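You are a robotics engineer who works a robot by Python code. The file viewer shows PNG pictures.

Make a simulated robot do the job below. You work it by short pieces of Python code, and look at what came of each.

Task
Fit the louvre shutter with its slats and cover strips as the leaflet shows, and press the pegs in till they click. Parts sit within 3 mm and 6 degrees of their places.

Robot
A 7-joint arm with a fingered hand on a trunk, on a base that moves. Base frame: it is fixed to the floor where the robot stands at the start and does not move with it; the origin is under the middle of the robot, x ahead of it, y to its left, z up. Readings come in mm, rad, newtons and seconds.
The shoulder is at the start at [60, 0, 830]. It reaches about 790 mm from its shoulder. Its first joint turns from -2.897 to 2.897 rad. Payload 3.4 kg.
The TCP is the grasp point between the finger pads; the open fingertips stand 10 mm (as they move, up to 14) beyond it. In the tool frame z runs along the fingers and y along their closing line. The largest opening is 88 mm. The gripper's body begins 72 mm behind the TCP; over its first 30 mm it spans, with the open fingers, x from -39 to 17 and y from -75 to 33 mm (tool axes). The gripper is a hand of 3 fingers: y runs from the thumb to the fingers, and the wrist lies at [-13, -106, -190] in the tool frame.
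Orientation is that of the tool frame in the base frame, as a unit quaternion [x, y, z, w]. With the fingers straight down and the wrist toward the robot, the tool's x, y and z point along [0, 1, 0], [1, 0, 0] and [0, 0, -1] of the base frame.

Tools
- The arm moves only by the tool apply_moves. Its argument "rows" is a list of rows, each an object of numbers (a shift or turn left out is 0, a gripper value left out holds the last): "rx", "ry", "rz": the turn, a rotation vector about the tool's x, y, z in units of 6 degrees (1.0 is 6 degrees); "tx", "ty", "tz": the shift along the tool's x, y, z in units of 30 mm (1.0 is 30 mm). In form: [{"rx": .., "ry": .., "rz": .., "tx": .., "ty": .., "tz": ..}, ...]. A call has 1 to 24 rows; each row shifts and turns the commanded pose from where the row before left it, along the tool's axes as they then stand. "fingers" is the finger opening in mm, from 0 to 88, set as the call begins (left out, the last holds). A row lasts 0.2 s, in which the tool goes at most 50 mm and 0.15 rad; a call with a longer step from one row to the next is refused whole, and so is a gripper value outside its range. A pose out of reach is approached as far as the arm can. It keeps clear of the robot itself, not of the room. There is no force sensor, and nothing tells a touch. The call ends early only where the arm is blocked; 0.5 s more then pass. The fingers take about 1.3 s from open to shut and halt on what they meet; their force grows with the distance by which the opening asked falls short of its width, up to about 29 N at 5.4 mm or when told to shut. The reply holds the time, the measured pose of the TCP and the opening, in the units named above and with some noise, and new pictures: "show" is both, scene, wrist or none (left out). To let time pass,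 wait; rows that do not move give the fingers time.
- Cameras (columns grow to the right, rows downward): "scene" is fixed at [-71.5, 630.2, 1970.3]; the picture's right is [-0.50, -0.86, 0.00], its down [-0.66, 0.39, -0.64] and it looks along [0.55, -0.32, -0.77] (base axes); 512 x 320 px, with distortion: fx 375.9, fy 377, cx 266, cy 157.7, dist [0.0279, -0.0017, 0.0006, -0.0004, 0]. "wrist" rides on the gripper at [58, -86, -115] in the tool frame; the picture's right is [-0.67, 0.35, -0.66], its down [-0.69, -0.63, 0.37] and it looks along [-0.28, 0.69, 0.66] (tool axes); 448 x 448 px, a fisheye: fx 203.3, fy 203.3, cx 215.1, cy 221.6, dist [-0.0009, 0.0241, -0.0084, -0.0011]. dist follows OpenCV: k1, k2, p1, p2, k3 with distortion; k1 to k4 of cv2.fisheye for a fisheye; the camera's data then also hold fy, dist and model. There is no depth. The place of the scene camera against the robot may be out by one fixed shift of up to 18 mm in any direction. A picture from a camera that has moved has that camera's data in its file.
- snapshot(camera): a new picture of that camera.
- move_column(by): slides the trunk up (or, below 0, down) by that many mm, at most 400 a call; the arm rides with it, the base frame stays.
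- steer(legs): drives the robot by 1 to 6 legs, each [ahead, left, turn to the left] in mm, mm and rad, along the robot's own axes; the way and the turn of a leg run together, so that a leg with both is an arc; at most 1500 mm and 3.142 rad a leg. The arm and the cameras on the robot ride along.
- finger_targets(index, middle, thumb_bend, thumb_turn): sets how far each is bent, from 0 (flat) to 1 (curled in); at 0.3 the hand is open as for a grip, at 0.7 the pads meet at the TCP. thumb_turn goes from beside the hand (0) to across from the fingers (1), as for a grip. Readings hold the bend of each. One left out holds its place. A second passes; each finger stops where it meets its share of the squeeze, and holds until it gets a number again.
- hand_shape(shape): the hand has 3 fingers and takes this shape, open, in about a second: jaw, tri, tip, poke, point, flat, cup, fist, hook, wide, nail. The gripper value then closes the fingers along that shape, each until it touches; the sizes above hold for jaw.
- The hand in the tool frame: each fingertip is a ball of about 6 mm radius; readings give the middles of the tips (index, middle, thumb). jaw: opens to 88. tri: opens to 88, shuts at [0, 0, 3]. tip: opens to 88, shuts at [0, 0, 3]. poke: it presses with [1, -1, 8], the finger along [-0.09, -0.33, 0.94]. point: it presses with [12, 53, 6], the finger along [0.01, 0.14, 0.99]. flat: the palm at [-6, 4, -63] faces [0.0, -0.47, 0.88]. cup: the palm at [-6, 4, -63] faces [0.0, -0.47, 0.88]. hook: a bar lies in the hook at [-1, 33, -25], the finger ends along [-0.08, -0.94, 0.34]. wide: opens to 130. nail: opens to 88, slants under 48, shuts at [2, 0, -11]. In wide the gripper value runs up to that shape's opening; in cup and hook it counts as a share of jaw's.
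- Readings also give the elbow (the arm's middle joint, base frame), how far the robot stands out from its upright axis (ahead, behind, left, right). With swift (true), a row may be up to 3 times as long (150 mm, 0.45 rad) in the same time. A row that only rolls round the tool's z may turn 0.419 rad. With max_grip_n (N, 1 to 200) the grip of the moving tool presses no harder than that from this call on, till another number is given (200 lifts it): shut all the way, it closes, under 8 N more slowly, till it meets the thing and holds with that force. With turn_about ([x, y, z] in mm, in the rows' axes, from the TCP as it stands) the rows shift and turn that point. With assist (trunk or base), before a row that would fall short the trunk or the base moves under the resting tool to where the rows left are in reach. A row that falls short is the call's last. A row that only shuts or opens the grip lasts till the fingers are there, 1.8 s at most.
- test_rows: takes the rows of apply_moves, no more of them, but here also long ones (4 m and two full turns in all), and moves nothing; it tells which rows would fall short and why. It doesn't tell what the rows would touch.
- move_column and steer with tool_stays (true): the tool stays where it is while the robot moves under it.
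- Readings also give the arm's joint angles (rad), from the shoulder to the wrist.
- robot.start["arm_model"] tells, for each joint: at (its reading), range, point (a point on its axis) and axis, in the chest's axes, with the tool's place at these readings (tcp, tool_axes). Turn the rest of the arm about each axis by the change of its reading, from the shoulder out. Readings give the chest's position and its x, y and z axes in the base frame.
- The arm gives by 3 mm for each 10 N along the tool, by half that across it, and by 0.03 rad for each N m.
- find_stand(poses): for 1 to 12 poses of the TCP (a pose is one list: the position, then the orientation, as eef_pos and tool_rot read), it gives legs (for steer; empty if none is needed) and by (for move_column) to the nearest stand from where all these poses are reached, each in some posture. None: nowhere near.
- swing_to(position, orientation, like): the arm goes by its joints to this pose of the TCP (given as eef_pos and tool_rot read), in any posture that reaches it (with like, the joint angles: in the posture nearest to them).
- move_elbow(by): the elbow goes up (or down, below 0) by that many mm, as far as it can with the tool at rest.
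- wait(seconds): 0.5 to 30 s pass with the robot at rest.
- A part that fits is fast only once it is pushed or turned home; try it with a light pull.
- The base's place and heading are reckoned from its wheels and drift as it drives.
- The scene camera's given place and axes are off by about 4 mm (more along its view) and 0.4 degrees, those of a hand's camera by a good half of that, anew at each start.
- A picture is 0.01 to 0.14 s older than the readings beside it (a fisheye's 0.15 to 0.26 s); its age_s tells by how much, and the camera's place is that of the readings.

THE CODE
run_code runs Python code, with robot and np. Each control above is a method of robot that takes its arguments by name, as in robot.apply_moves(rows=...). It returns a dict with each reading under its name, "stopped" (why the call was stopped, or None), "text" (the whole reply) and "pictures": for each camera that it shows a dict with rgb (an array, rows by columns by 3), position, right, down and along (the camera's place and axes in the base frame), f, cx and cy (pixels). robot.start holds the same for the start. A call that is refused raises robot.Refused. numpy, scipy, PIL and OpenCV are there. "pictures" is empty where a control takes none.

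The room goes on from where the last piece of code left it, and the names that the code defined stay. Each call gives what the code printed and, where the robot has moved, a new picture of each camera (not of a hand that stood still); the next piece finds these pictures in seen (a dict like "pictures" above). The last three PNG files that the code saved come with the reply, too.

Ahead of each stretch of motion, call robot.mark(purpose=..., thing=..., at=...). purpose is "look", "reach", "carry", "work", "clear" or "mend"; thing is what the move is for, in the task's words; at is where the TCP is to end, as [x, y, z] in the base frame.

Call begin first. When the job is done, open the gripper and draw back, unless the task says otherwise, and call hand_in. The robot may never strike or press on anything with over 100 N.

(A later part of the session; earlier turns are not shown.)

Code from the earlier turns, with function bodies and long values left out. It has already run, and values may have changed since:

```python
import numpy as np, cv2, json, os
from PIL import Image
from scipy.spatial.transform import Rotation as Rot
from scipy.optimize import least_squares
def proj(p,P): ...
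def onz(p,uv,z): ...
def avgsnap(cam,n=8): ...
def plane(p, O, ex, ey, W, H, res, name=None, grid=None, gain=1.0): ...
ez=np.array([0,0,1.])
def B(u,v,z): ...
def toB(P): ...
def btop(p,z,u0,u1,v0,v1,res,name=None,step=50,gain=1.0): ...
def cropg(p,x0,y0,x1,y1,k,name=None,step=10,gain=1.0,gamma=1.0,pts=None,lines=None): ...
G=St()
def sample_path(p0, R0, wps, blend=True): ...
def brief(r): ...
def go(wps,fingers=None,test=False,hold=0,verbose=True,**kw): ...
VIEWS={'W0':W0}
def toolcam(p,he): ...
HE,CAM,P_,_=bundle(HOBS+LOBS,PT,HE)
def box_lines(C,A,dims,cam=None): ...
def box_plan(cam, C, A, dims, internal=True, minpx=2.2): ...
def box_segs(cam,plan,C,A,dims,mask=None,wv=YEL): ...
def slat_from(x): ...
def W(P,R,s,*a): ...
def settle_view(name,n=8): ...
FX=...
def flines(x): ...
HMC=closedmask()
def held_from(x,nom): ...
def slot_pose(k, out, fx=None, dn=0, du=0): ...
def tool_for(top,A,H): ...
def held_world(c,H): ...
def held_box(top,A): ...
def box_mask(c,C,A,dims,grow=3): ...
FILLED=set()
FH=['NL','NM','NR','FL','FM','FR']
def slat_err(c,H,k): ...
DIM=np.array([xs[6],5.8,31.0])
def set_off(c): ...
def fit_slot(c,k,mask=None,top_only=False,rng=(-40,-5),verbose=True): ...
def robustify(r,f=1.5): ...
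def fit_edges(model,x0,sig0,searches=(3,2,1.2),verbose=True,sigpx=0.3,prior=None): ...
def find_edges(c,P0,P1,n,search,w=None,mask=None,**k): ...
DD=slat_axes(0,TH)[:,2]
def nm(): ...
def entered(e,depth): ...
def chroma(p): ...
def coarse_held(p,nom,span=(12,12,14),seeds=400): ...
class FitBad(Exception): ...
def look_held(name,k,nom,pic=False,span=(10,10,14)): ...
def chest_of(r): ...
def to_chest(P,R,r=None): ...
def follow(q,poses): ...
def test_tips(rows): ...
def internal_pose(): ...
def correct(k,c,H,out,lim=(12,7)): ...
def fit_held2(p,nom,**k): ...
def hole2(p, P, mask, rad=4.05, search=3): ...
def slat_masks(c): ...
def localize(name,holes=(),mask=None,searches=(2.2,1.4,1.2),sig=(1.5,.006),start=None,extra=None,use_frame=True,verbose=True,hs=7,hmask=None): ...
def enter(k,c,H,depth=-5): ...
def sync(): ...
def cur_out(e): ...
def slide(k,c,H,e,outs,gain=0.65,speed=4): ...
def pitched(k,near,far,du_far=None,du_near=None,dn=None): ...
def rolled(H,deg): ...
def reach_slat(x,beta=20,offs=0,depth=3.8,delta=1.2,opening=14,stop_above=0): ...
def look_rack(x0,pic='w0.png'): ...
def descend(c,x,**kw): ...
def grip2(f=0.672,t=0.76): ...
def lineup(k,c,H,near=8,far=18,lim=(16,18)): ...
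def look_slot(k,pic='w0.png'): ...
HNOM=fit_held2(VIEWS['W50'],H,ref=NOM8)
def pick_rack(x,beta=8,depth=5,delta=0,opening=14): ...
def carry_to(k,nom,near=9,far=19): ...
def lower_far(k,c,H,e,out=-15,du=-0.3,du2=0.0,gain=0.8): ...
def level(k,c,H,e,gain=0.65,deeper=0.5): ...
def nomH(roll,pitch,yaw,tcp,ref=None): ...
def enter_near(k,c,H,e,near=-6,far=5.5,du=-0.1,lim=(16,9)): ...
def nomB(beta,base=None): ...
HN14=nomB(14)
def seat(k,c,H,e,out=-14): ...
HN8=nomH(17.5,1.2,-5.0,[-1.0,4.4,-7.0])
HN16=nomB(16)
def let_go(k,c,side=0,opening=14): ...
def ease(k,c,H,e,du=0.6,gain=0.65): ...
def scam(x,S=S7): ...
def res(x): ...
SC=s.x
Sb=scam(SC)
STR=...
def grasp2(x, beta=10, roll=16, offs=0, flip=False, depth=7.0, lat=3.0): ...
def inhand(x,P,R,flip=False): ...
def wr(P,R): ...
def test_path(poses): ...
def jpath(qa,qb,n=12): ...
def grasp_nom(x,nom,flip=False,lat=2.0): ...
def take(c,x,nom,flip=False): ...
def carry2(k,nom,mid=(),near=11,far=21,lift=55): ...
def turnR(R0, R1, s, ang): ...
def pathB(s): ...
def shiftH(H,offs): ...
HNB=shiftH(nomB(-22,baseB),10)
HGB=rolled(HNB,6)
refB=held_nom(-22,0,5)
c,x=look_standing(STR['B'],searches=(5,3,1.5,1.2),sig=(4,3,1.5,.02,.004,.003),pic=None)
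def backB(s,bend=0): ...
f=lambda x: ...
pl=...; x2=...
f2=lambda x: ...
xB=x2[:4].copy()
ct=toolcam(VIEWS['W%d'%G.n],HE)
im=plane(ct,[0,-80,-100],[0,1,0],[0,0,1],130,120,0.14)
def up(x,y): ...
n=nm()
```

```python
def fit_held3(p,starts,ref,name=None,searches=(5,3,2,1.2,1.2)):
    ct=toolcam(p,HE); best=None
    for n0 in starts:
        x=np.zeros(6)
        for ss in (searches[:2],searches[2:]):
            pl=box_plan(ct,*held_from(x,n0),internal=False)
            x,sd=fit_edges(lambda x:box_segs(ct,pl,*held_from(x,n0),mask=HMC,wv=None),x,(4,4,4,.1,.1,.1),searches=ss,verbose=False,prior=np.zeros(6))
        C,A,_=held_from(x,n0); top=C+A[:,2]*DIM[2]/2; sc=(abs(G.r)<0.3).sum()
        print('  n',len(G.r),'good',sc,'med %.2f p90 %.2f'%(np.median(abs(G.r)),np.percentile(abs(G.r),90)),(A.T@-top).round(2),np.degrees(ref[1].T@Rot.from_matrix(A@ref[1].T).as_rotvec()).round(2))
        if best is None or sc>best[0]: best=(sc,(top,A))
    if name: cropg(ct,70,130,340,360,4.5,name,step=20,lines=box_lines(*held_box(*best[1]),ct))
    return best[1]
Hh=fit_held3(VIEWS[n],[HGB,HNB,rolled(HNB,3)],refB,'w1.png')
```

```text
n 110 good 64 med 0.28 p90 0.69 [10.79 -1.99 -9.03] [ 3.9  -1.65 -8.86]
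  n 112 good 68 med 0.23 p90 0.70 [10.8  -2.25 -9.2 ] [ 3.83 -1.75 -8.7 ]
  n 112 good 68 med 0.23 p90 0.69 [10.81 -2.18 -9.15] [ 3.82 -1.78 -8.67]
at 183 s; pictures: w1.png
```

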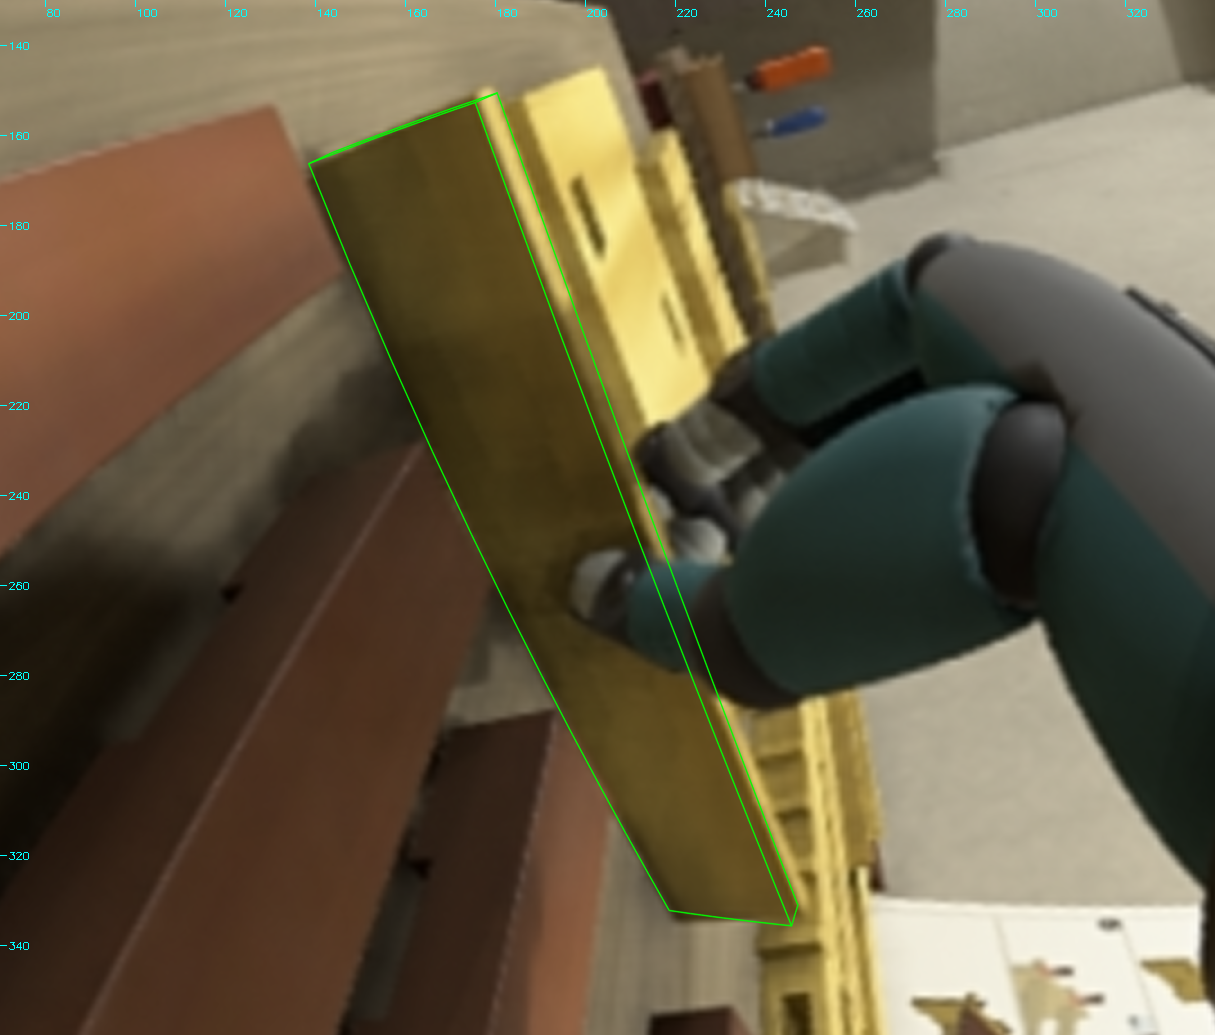

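```python
def pinch(tips): t=np.array(tips); return 0.5*(0.5*(t[0]+t[1])+t[2])
for nme,nom in (('W49',HNOM),('W50',HNOM),('W58',HN8),('W65',HN8),('W66',HN8),('W69',HN14),('W73',HN16),('W79',HN16)):
    p=VIEWS[nme]; top,A=fit_held2(p,nom,ref=nom,gate=False); t=np.array(p['read']['fingertips']); print(nme,((t-top)@A[:,1]).round(1),((pinch(t)-top)@A[:,1]).round(2),'n_tool',A[:,1].round(3))
```

```text
held n 128 med 0.08 p90 0.12 tcp in slat [-1.53  3.82 -7.2 ] roll,pitch,yaw [-0.07  0.24  0.15]
W49 [-6.8 -7.3  6.3] -0.36 n_tool [ 0.116 -0.968 -0.223]
held n 129 med 0.09 p90 0.20 tcp in slat [-2.03  3.81 -7.26] roll,pitch,yaw [-0.   -0.01  0.01]
W50 [-6.8 -7.4  6.3] -0.38 n_tool [ 0.118 -0.968 -0.223]
held n 132 med 0.10 p90 0.20 tcp in slat [-0.27  4.08 -7.46] roll,pitch,yaw [0.54 0.6  1.73]
W58 [-7.3 -7.1  6.2] -0.5 n_tool [ 0.101 -0.949 -0.298]
held n 132 med 0.10 p90 0.20 tcp in slat [-1.29  4.31 -6.08] roll,pitch,yaw [ 1.01 -0.88  0.4 ]
W65 [-6.7 -7.7  5.6] -0.76 n_tool [ 0.125 -0.945 -0.302]
held n 132 med 0.10 p90 0.20 tcp in slat [-1.09  4.2  -6.13] roll,pitch,yaw [ 0.89 -0.98  0.46]
W66 [-8.5 -7.8  5.5] -1.31 n_tool [ 0.124 -0.946 -0.3  ]
held n 123 med 0.10 p90 0.21 tcp in slat [-1.17  4.66 -7.11] roll,pitch,yaw [ 0.39 -0.6  -0.98]
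W69 [-7.6 -8.4  6.6] -0.72 n_tool [ 0.137 -0.95  -0.279]
held n 124 med 0.10 p90 0.21 tcp in slat [ 0.84  6.7  -9.14] roll,pitch,yaw [ 4.88 -1.29  0.28]
W73 [-6.4 -7.2  6.2] -0.31 n_tool [ 0.147 -0.92  -0.362]
held n 132 med 0.10 p90 0.20 tcp in slat [-1.61  4.79 -9.98] roll,pitch,yaw [ 3.46 -0.75 -6.62]
W79 [-7.  -7.4  5.9] -0.64 n_tool [ 0.255 -0.918 -0.303]
at 183 s; pictures: none, as the robot has not moved
```

```python
def fit_edges2(model,x0,sig0,searches,extra,sigpx=0.3,prior=None):
    x=np.array(x0,float); xp=x.copy() if prior is None else np.array(prior,float); sig0=np.array(sig0,float)
    for se in searches:
        segs=model(x); F=[find_edges(s[0],s[1],s[2],s[3],se,s[4],s[5] if len(s)>5 else None) for s in segs]
        F=[(i,np.array([f[0] for f in Fi]),np.array([f[1] for f in Fi]),np.array([f[2] for f in Fi])) for i,Fi in enumerate(F) if len(Fi)]
        def raw(x):
            segs=model(x); return np.concatenate([((proj(segs[i][0],segs[i][1]+s[:,None]*(segs[i][2]-segs[i][1]))-uv)*nr).sum(1) for i,s,uv,nr in F])
        f=1.5*max(1,se/2)
        sol=least_squares(lambda x:np.r_[robustify(raw(x)/sigpx,f),(x-xp)/sig0,extra(x)],x,x_scale=np.minimum(sig0,1)); x=sol.x
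    G.F=F; G.r=raw(x); return x,np.sqrt(np.diag(np.linalg.pinv(sol.jac.T@sol.jac)))
def fit_held3(p,starts,ref,name=None,searches=(5,3,2,1.2,1.2),internal=True,gate=False):
    ct=toolcam(p,HE); best=None; pp=pinch(p['read']['fingertips'])
    for n0 in starts:
        x=np.zeros(6)
        def ex(x):
            C,A,_=held_from(x,n0); return [((pp-C)@A[:,1]+0.6)/0.3]
        for ss in (searches[:2],searches[2:]):
            pl=box_plan(ct,*held_from(x,n0),internal=internal)
            x,sd=fit_edges2(lambda x:box_segs(ct,pl,*held_from(x,n0),mask=HMC,wv=None),x,(4,4,4,.1,.1,.1),ss,ex,prior=np.zeros(6))
        C,A,_=held_from(x,n0); top=C+A[:,2]*DIM[2]/2; sc=(abs(G.r)<0.3).sum(); med,p90=np.median(abs(G.r)),np.percentile(abs(G.r),90)
        print('  held n',len(G.r),'good',sc,'med %.2f p90 %.2f'%(med,p90),(A.T@-top).round(2),np.degrees(ref[1].T@Rot.from_matrix(A@ref[1].T).as_rotvec()).round(2),'pinch %.2f'%(ex(x)[0]*0.3),'sd',np.degrees(sd[3:]).round(2))
        if best is None or sc>best[0]: best=(sc,(top,A),med,p90)
    if name: cropg(ct,70,130,340,360,4.5,name,step=20,lines=box_lines(*held_box(*best[1]),ct))
    if gate and (best[0]<80 or best[2]>0.2 or best[3]>0.5):
        cropg(ct,70,130,340,360,4.5,'bad.png',step=20,lines=box_lines(*held_box(*best[1]),ct)); raise FitBad('in-hand fit poor')
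    return best[1]
Hh=fit_held3(VIEWS[n],[HGB,HNB,rolled(HNB,-6)],refB,'w1.png'); print(Hh[1][:,1])
```

```text
held n 127 good 63 med 0.30 p90 0.85 [11.15  4.19 -5.82] [10.91 -2.87 -7.65] pinch 0.23 sd [0.33 0.22 0.22]
  held n 160 good 113 med 0.20 p90 0.41 [10.31  3.6  -7.18] [ 13.42   0.28 -11.38] pinch -0.51 sd [0.28 0.09 0.11]
  held n 161 good 106 med 0.20 p90 0.42 [10.31  3.57 -7.2 ] [ 13.42   0.27 -11.36] pinch -0.54 sd [0.28 0.09 0.11]
[ 0.0956319  -0.95320686 -0.28679472]
at 183 s; pictures: w1.png
```

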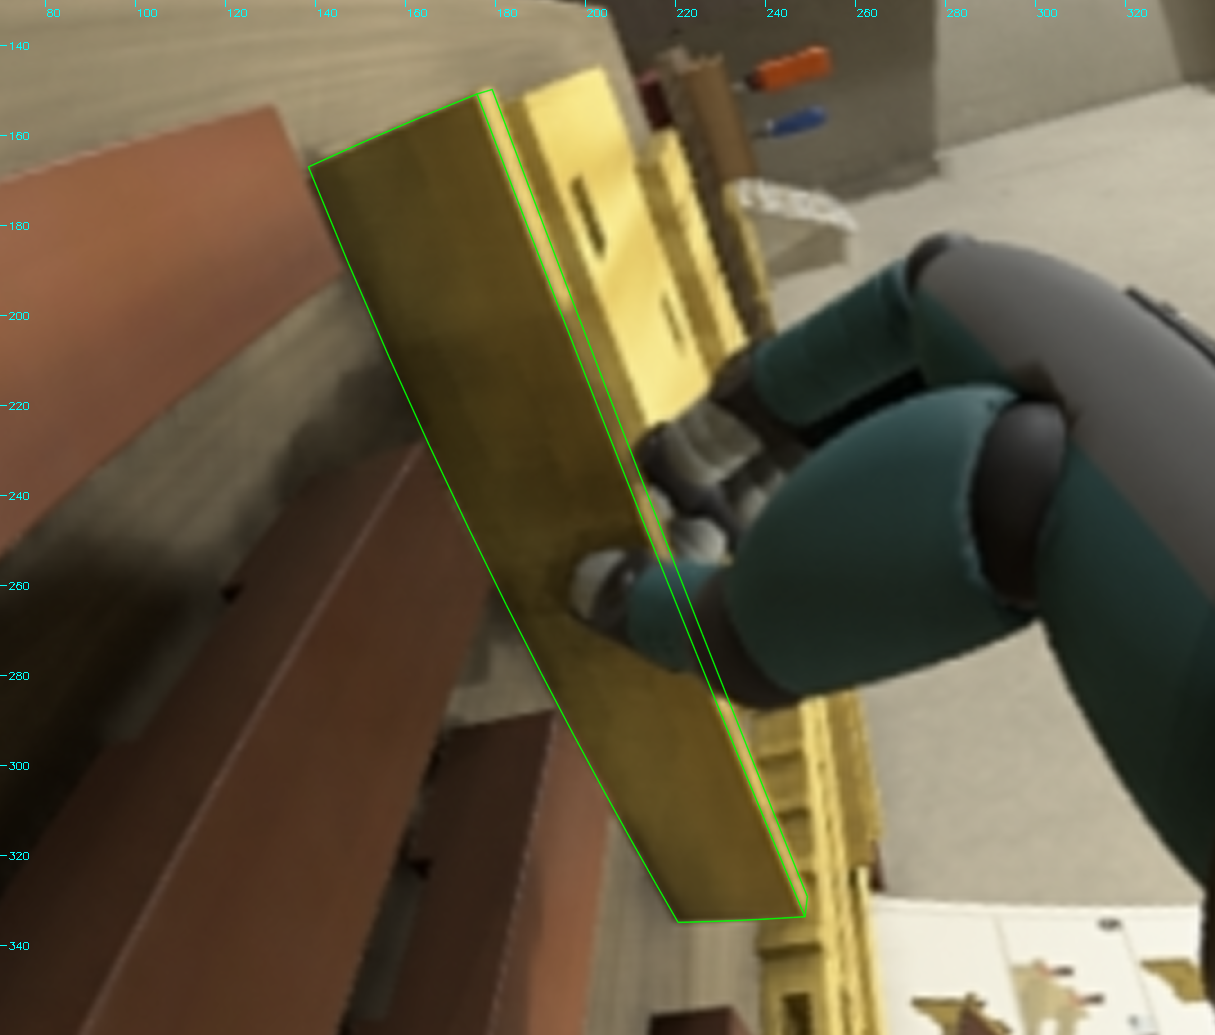

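```python
def look_held(name,k,nom,pic=False,span=(10,10,14)):
    c=settle_view(name); p=VIEWS[name]
    try: H=fit_held3(p,[nom],G.ref,searches=(3,2,1.5,1.2,1.2),gate=True)
    except FitBad:
        H0=fit_held2(p,nom,span=span,ref=G.ref,gate=False); H=fit_held3(p,[H0,rolled(nom,5),rolled(nom,-5)],G.ref,gate=True)
    p['mask']=HMC|box_mask(toolcam(p,HE),*held_box(*H))
    c=localize(name,FH); e=slat_err(c,H,k); print('tips',G.last['fingertips'])
    if np.linalg.norm(c['tp2']-c['tp'])>G.loclim: raise FitBad('localisation far from reading')
    return c,H,e
sync(); p0,R0=G.cp.copy(),G.cR.copy(); G.off=B(0.2,-0.2,0); G.offR=np.eye(3)
Ph,Rh=tool_for(*pitched(11,12,22,du_near=2.5),Hh)
robot.mark(purpose='carry',thing='slat',at=tool_for(*slot_pose(11,-14),Hh)[0].tolist())
yb=(np.arctan2(*(toB(R0[:,1])[[1,0]]))-np.arctan2(*(toB(Rh[:,1])[[1,0]])))%(2*np.pi)
via=Ph+14*DD+10*ez
def bk(s):
    P=p0+(via-p0)*s; P[2]=via[2]; return P,turnR(R0,Rh,s,-yb)
wp=[(p0+10*ez,R0,10),(p0+45*ez,R0,22)]+[(*bk(s),45,0.14) for s in np.linspace(0.08,1,10)]+[W(Ph,Rh,11)]
ps=sample_path(p0,R0,wp); print(len(ps),'lowest slat corner',[round(min((P+R@(Hh[0]+Hh[1]@np.array([a*90.7,0,-31])))[2] for a in(-1,1))) for P,R in ps])
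t=go(wp,test=True); assert 'every row' in t['text']
r=go(wp,hold=3); assert not G.bad
c,H,e=look_held(nm(),11,Hh); print(G.last['bend']); cropg(c,80,130,330,360,5,'w0.png',lines=flines(FX)+[(l,(0,0,255)) for l in box_lines(*held_box(*held_world(c,H)),c)]);
```

```text
28 lowest slat corner [812, 833, 851, 863, 868, 868, 868, 867, 867, 867, 866, 866, 866, 866, 866, 866, 866, 866, 866, 866, 866, 866, 866, 866, 866, 866, 856, 845]
28 every row is in reach
fingertips at the last pose, as now bent (base frame): [[786.0, -79.0, 863.0], [776.0, -87.0, 865.0], [776.0, -72.0, 872.0]]
t=191.9 pos=[777.9 -72.8 872.9] B=[ 678.7 -387.   872.9] w=0.0 q=[-1.272, 0.464, -0.665, 1.696, -0.014, 1.264, 1.468] elbow=[535.1, -180.3, 1201.1] stop=None err [0.6 1.3 1.4] [0.003 0.001 0.004]
  held n 130 good 70 med 0.28 p90 0.80 [10.42  3.7  -7.17] [19.75  0.88 -9.68] pinch -0.32 sd [0.37 0.11 0.15]
held n 115 med 0.10 p90 0.30 tcp in slat [11.05  4.38 -6.69] roll,pitch,yaw [16.86 -1.9  -4.36]
  held n 151 good 123 med 0.10 p90 0.41 [11.01  4.42 -6.87] [17.62 -1.86 -4.37] pinch 0.59 sd [0.3  0.08 0.1 ]
  held n 152 good 125 med 0.10 p90 0.41 [11.01  4.4  -6.87] [17.58 -1.86 -4.37] pinch 0.57 sd [0.3  0.08 0.09]
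  held n 152 good 125 med 0.10 p90 0.41 [11.01  4.38 -6.88] [17.56 -1.86 -4.37] pinch 0.55 sd [0.3  0.07 0.1 ]
loc W85 n 181 med 0.19 ['NL', 'FL', 'FM', 'FR'] [ 0.08 -0.09 -0.8  -0.02 -0.15  0.11  0.07  0.07] d [-0.   -0.62  0.49] [-2.8  4.5 -1.9] sd [0.06 0.07 0.09]
lower edge (du,dn,out): near [ 3.76 -9.95 10.82] far [ 1.95 12.28 23.44] roll,pitch,yaw [ 4.11 -3.74  7.19]
tips [[4.8, 11.0, 4.5], [-8.0, 11.4, 5.3], [-0.7, -3.6, 0.8]]
[0.65, 0.63, 0.72, 1.0]
at 192 s; pictures: scene, wrist, bad.png, w0.png
```

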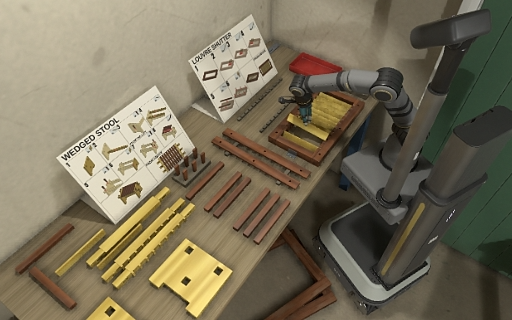

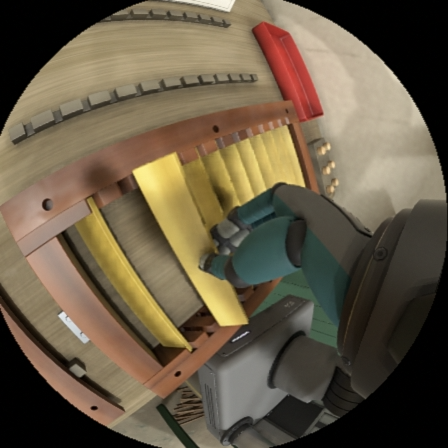

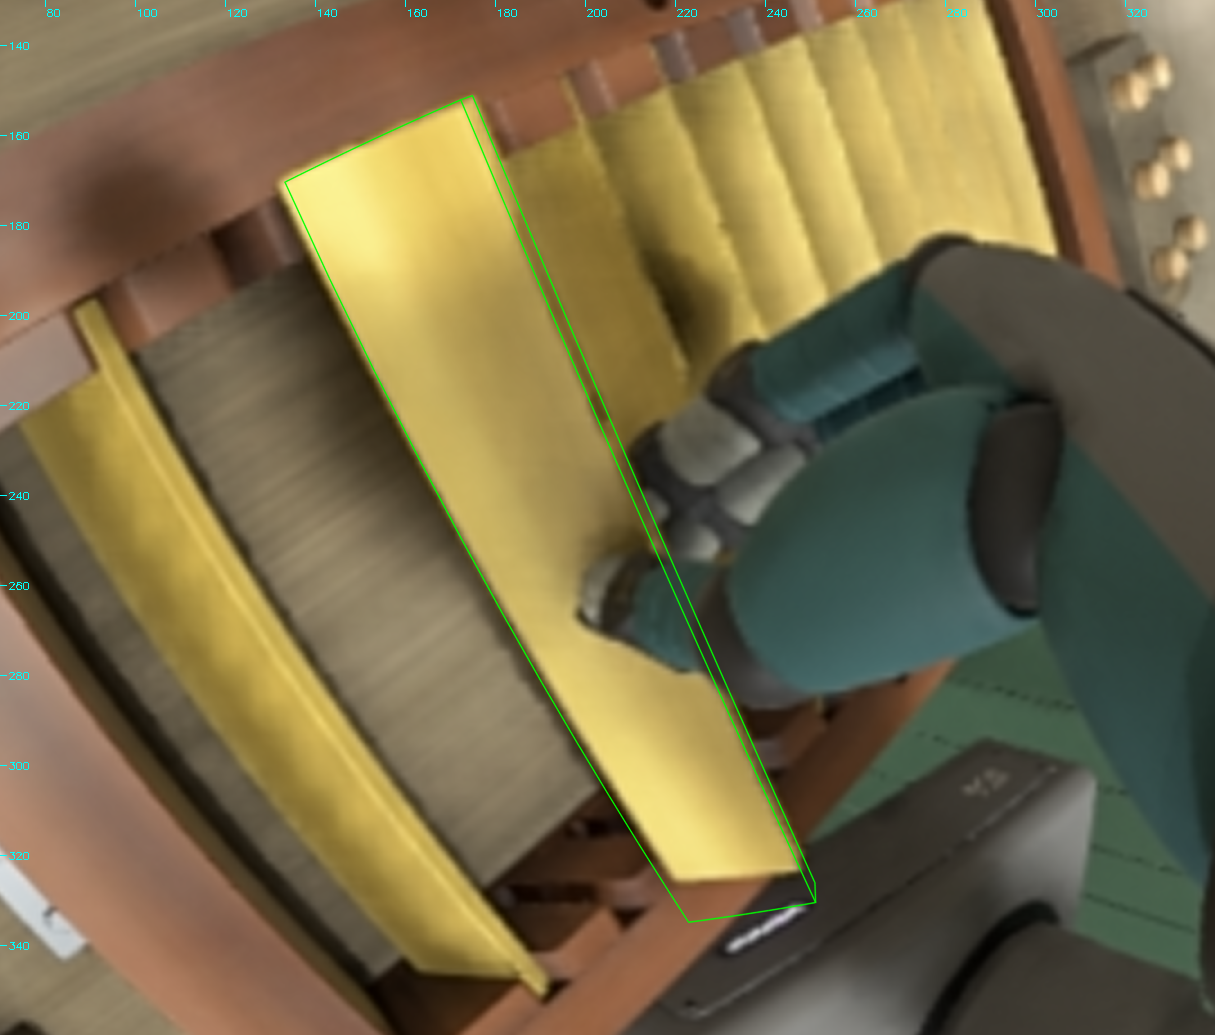

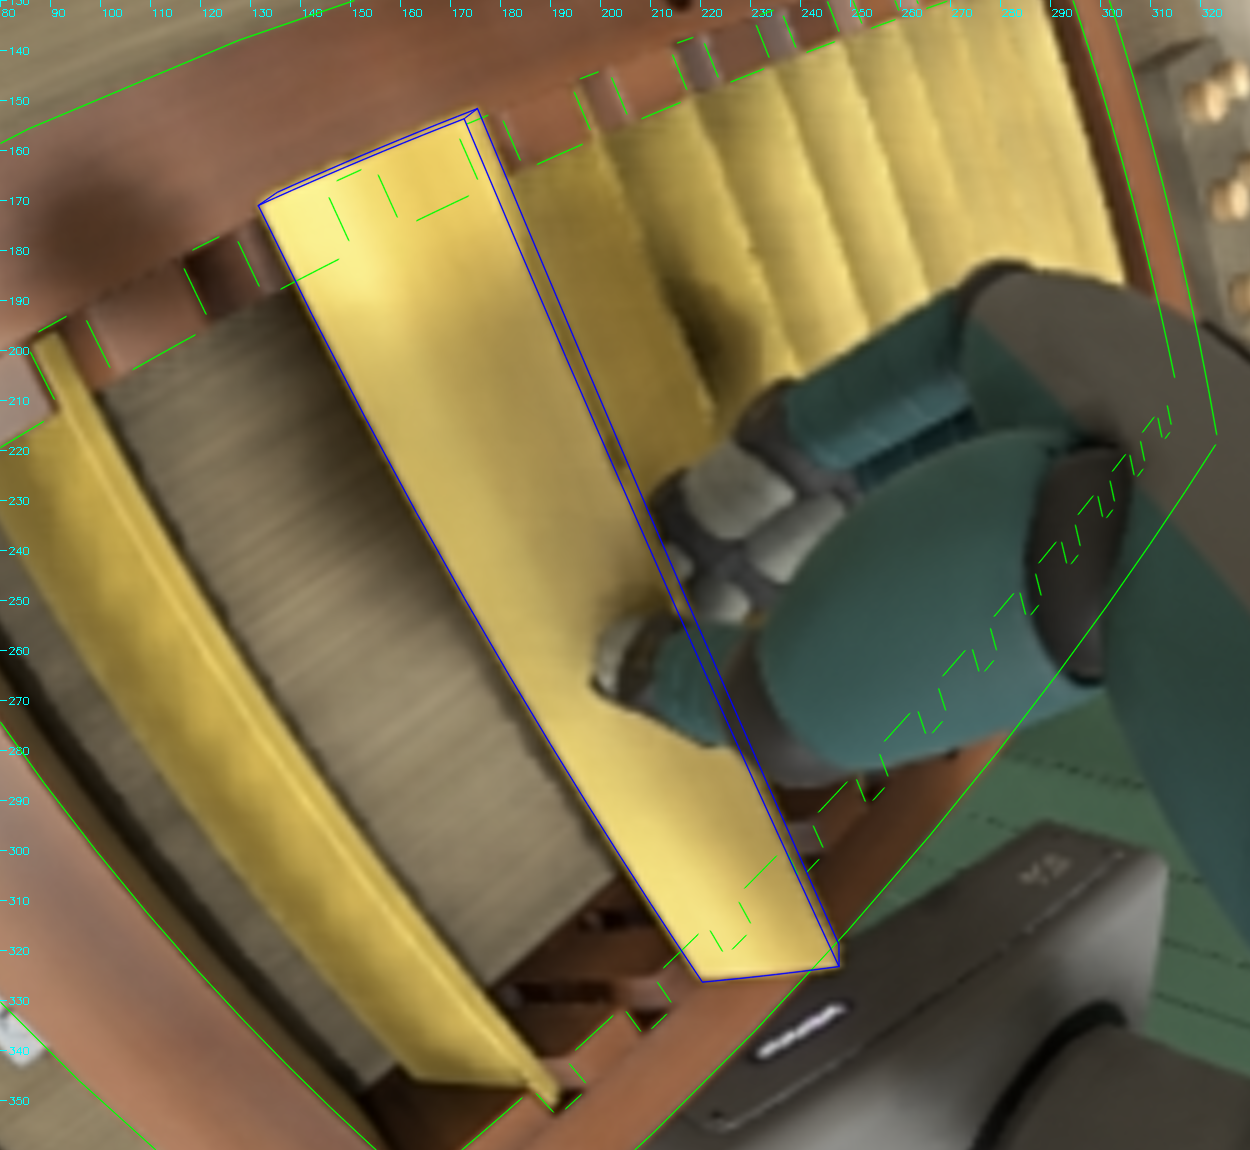

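```python
def showheld(c,H,name='w0.png'):
    L=flines(FX)+[(l,(0,0,255)) for l in box_lines(*held_box(*held_world(c,H)),c)]
    cropg(c,80,130,330,360,4.6,name,lines=L)
sync(); set_off(c); P,R=tool_for(*pitched(11,6,17,du_near=2.5),H)
go([W(P+3*DD,R,4,0.045),W(P,R,3)],hold=3,verbose=False)
c,H,e=look_held(nm(),11,H); showheld(c,H)
```

```text
held n 143 good 119 med 0.10 p90 0.40 [10.59  4.23 -6.95] [17.38 -2.28 -4.24] pinch 0.41 sd [0.3  0.08 0.1 ]
loc W86 n 186 med 0.19 ['NL', 'FL', 'FM', 'FR'] [ 0.19 -0.27 -0.29  0.04 -0.09  0.3   0.1   0.27] d [-0.34 -0.19 -0.59] [-1.1  1.9 -0.9] sd [0.05 0.07 0.08]
lower edge (du,dn,out): near [3.48 0.52 4.05] far [ 2.99  0.93 17.34] roll,pitch,yaw [-0.11 -4.2   0.13]
tips [[4.8, 11.0, 4.5], [-8.0, 11.4, 5.3], [-0.7, -3.6, 0.8]]
at 194 s; pictures: scene, wrist, w0.png
```

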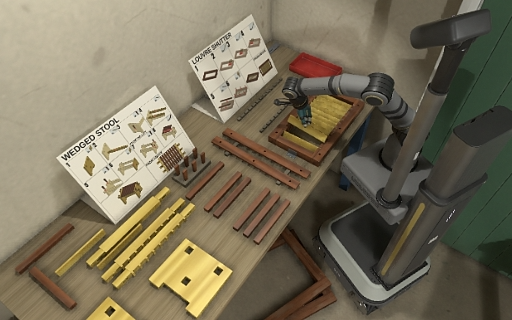

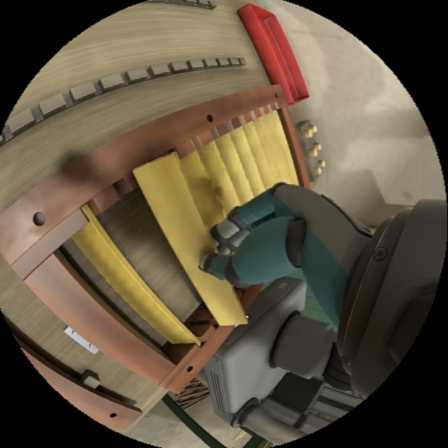

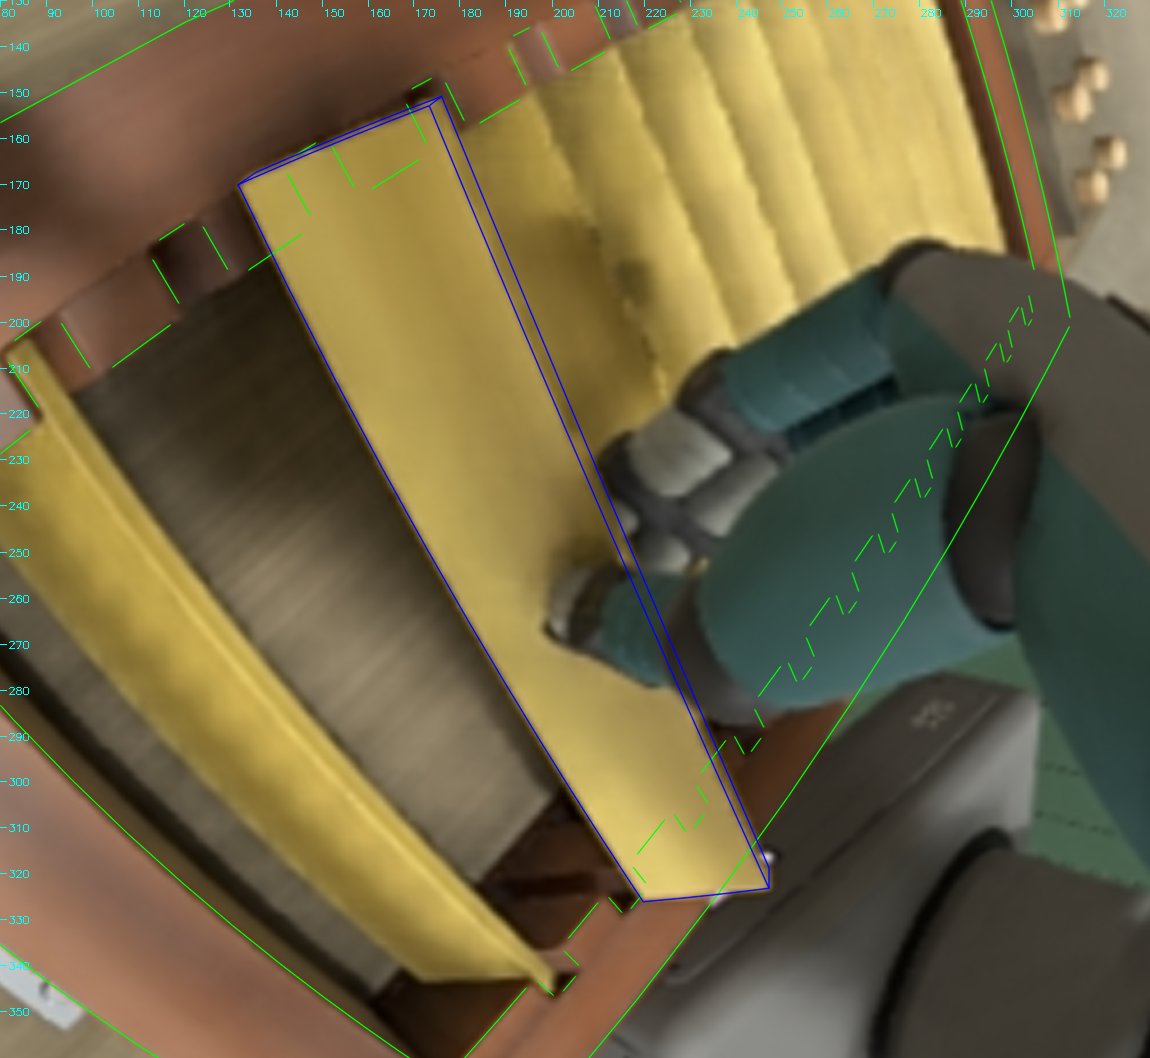

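```python
c,H,e=enter_near(11,c,H,e,du=0.2); showheld(c,H,'w2.png'); print(brief(G.last))
```

```text
held n 149 good 128 med 0.10 p90 0.40 [10.34  4.21 -6.98] [17.35 -2.09 -4.43] pinch 0.38 sd [0.3  0.08 0.1 ]
loc W87 n 189 med 0.20 ['NL', 'FL', 'FM', 'FR'] [ 0.21 -0.26 -0.41  0.02 -0.08  0.28  0.07  0.15] d [-0.77 -0.59  1.01] [0.4 2.5 0.3] sd [0.05 0.07 0.08]
lower edge (du,dn,out): near [ 0.46  0.99 -5.26] far [ 0.12 -0.38  5.81] roll,pitch,yaw [-0.06 -3.5  -0.44]
tips [[4.8, 11.0, 4.5], [-8.0, 11.4, 5.3], [-0.7, -3.6, 0.8]]
t=195.1 pos=[772.  -65.4 858.1] B=[ 676.4 -377.9  858.1] w=0.0 q=[-1.25, 0.595, -0.644, 1.585, 0.031, 1.393, 1.55] elbow=[548.4, -153.2, 1180.8] stop=None
at 195 s; pictures: scene, wrist, w2.png
```

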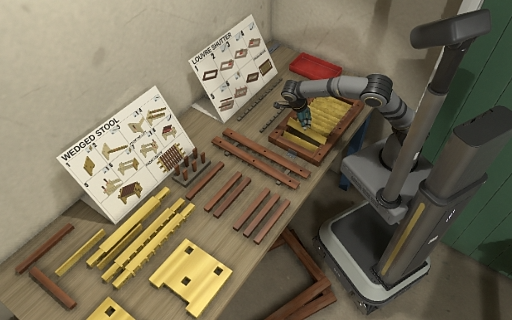

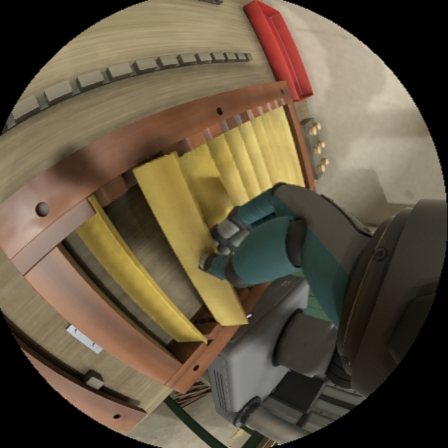

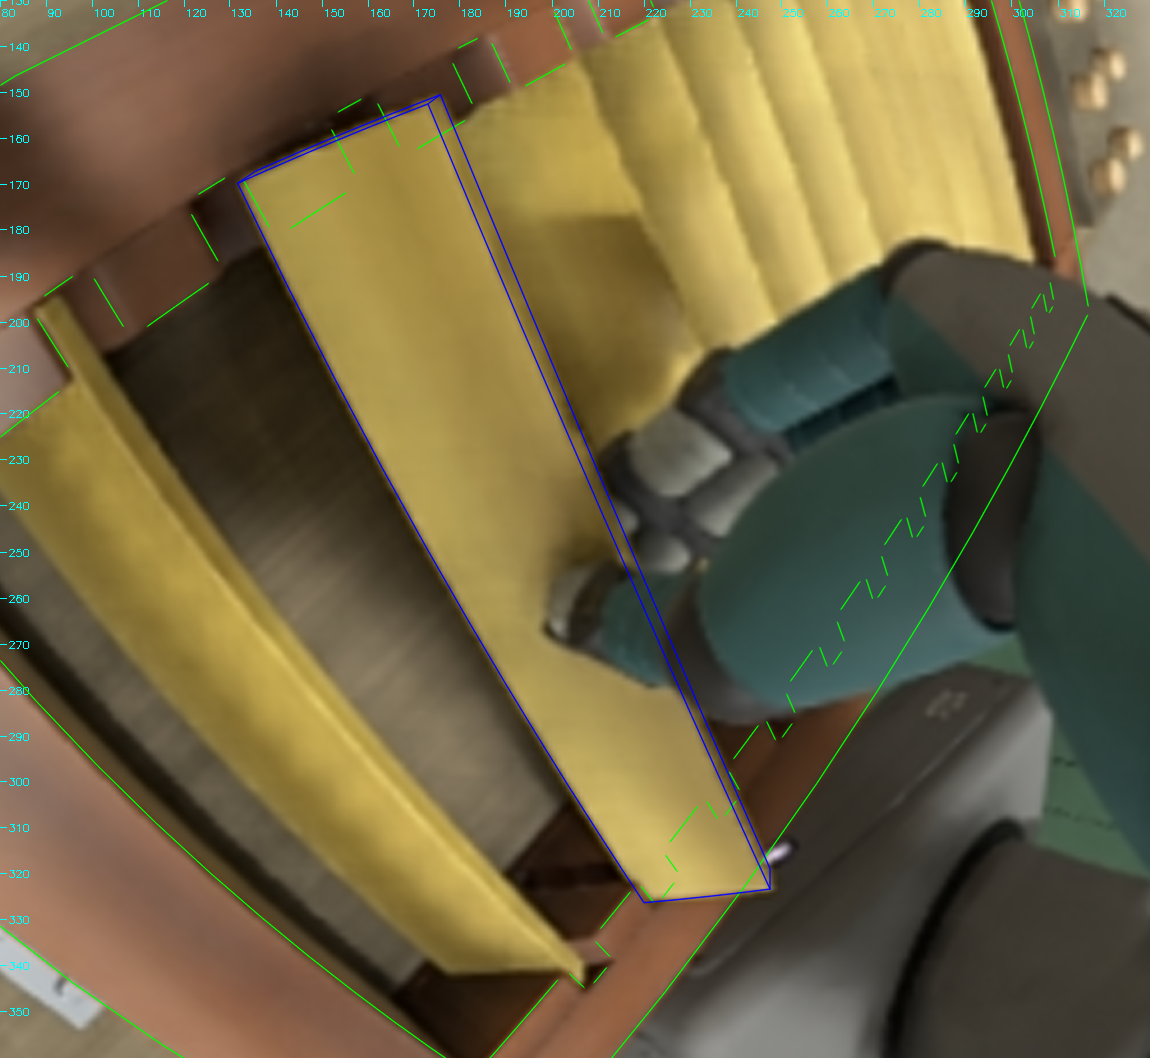

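```python
c,H,e=lower_far(11,c,H,e,out=-14,du=0.15,du2=0.2,gain=0.7); showheld(c,H,'w1.png'); o=e[0]
if max(o['near'][2],o['far'][2])<-9 and abs(o['near'][2]-o['far'][2])<6.6: c,x=let_go(11,c); print(FILLED)
```

```text
held n 100 good 84 med 0.10 p90 0.40 [10.17  4.55 -7.92] [22.91 -2.94 -4.37] pinch -0.41 sd [0.64 0.09 0.26]
loc W88 n 194 med 0.19 ['NL', 'FL', 'FM'] [ 0.51 -0.43 -0.05 -0.1  -0.03  0.17] d [-0.24 -0.6   0.51] [-0.1  2.6 -2.4] sd [0.04 0.04 0.08]
lower edge (du,dn,out): near [  0.01   1.69 -14.24] far [  0.01   2.37 -13.26] roll,pitch,yaw [ 5.33 -0.3   0.23]
tips [[4.8, 11.0, 4.5], [-7.6, 11.8, 5.7], [0.7, -1.3, -0.2]]
loc W89 n 173 med 0.20 ['NL', 'FL', 'FM', 'FR'] [ 0.13 -0.19 -0.49  0.02 -0.07  0.31 -0.03  0.04] d [-0.18 -0.63  1.06] [-1.1  1.8  1.1] sd [0.04 0.06 0.07]
slot 11 n 45 med 0.40 out near -42.1 far -35.7 dn -0.00
{1, 2, 3, 4, 5, 6, 7, 8, 11, 12}
at 199 s; pictures: scene, wrist, w1.png, w0.png
```

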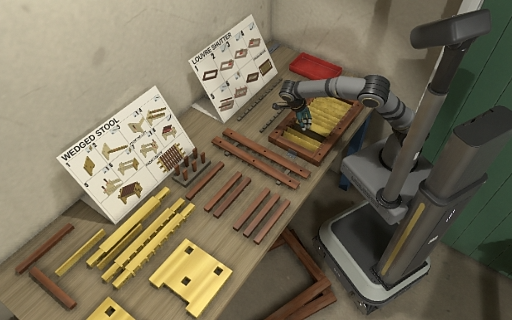

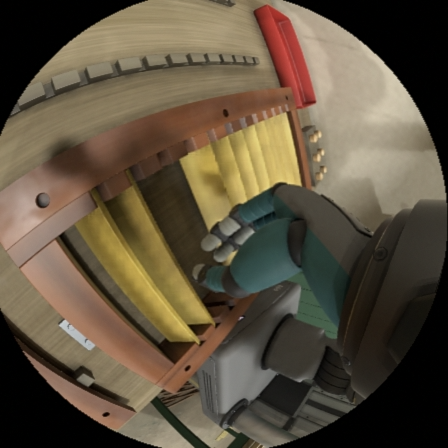

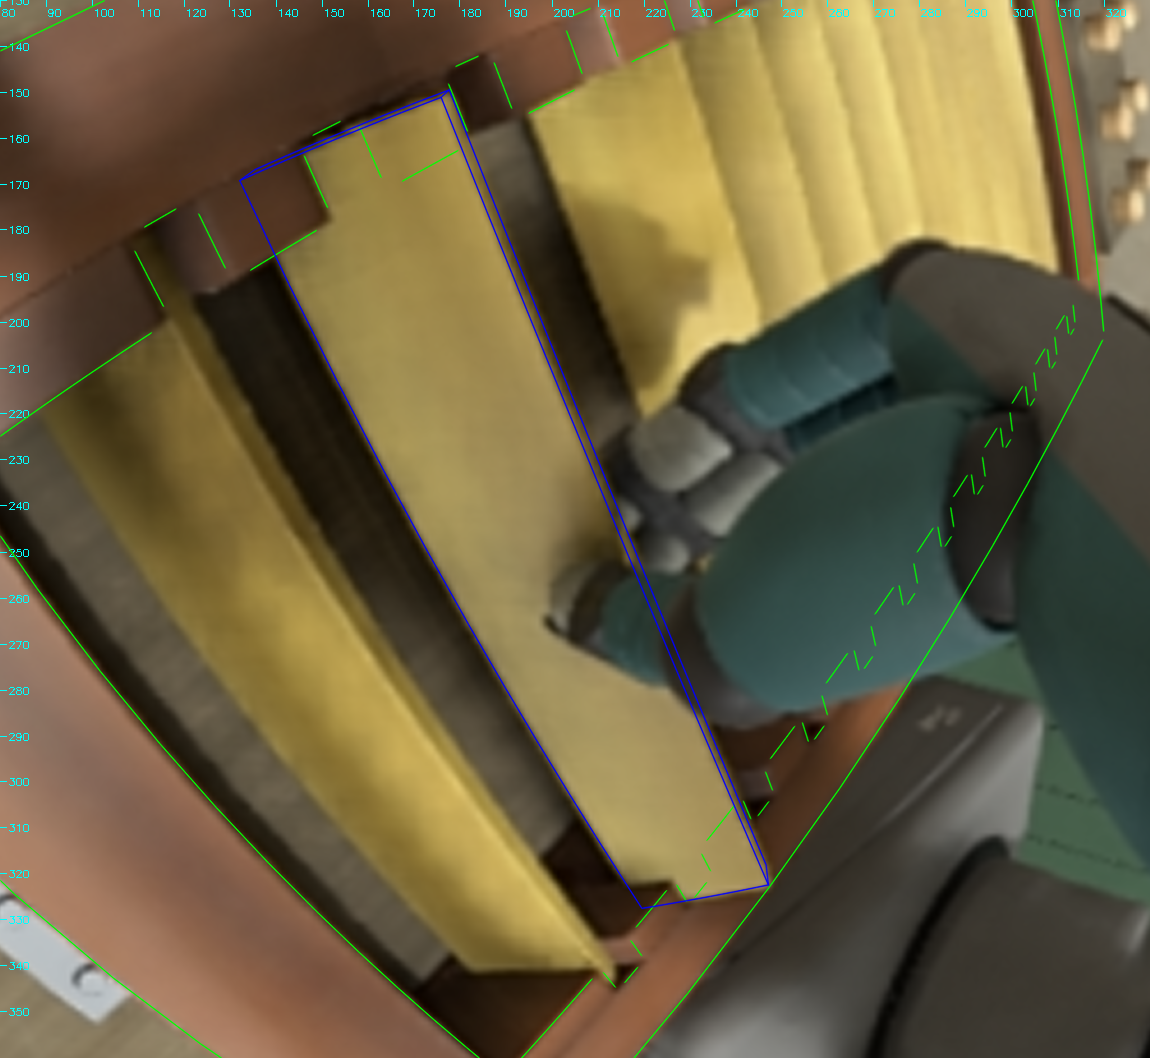

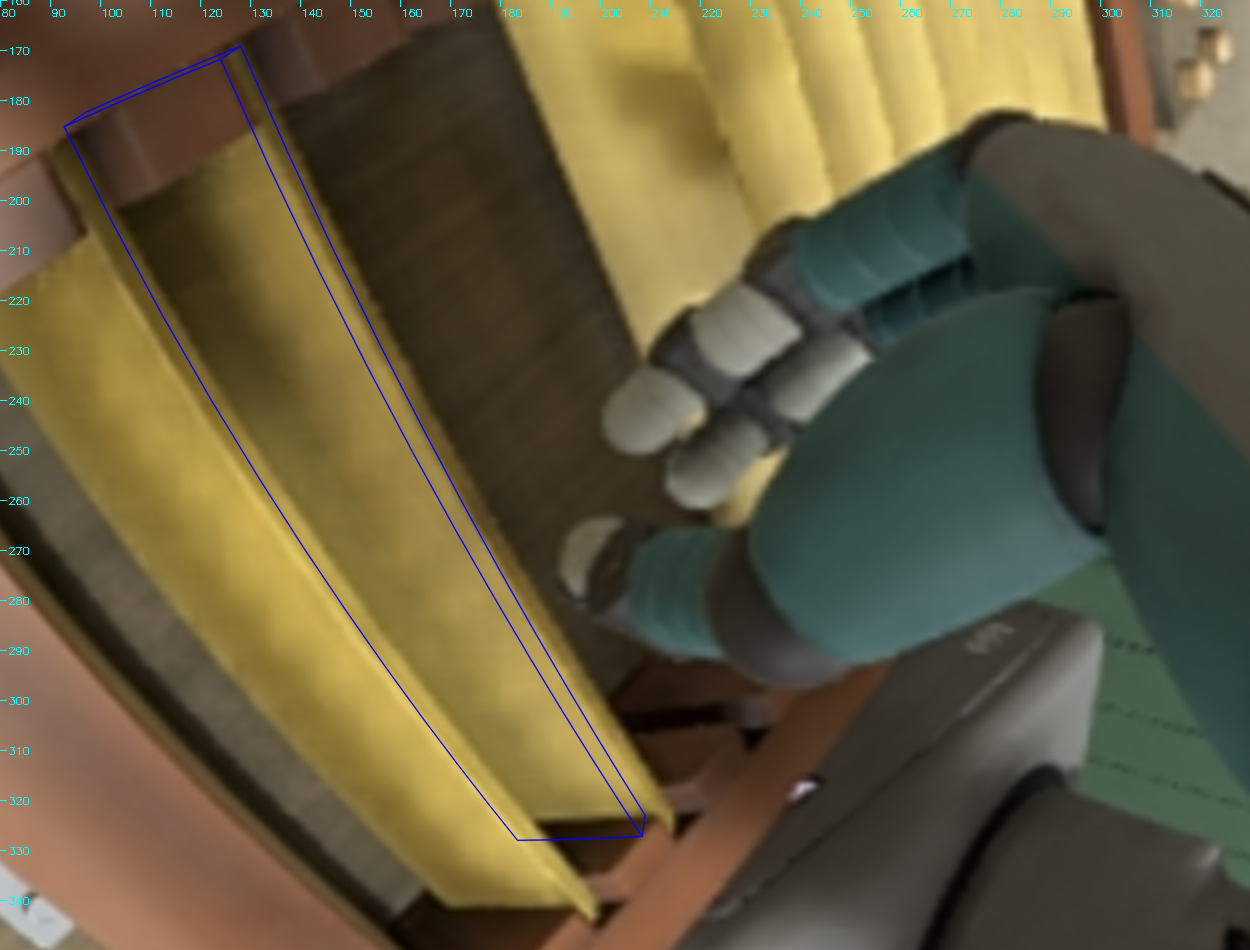

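```python
t,A,x=fit_slot(c,11,top_only=True)
t,A,x=fit_slot(c,12,top_only=True)
L=[]
for k in (8,11,12): L+=[(l,(0,0,255)) for l in box_lines(*held_box(*slot_pose(k,-34.7)),c)]
cropg(c,60,130,330,360,4.6,'w0.png',lines=L,gamma=0.8);
```

```text
slot 11 n 26 med 0.08 out near -35.0 far -34.7 dn -0.00
slot 12 n 33 med 0.10 out near -35.2 far -34.6 dn 0.00
at 199 s; pictures: w0.png
```

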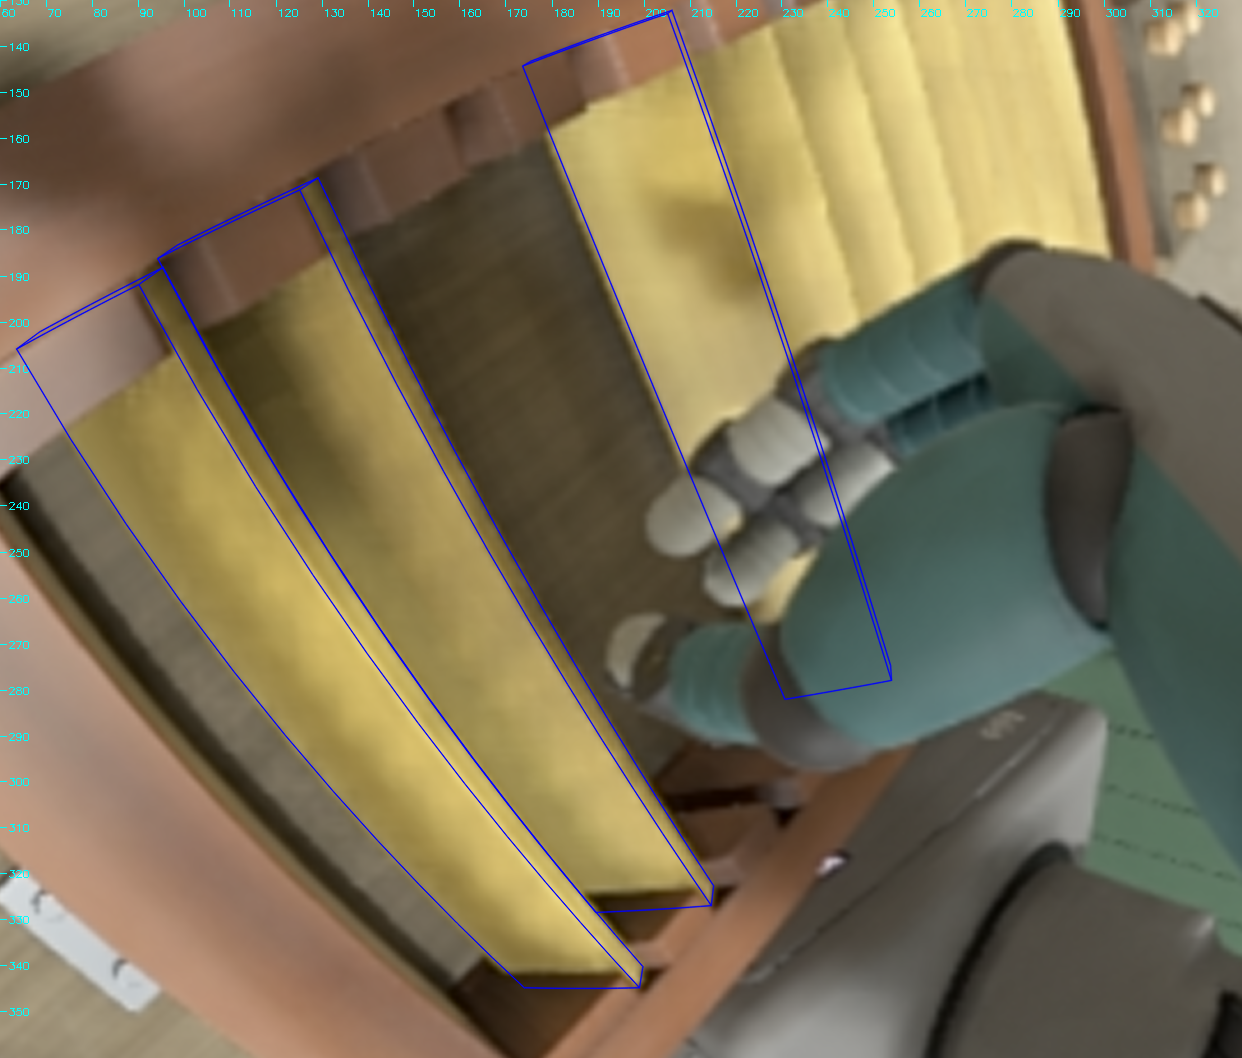

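```python
S8=avgsnap('scene',32); S8.pop('all'); S8.pop('last'); Sc=scam(SC,S8)
cropg(Sc,45,175,200,305,8,'s0.png',lines=box_lines(*slat_from(np.r_[STR['C'],0,0,DIM]),Sc))
cA=CAM['W78']; cropg(cA,0,85,130,215,9,'w1.png')
cB=CAM['W83']; cropg(cB,200,260,270,400,8,'w2.png',lines=box_lines(*slat_from(np.r_[STR['C'],0,0,DIM]),cB)); print(toB(cA['position']),toB(cB['position']))
```

```text
[699.9101322   29.61022175 948.41934101] [560.91470672  37.24154988 903.42725207]
at 199 s; pictures: s0.png, w1.png, w2.png
```

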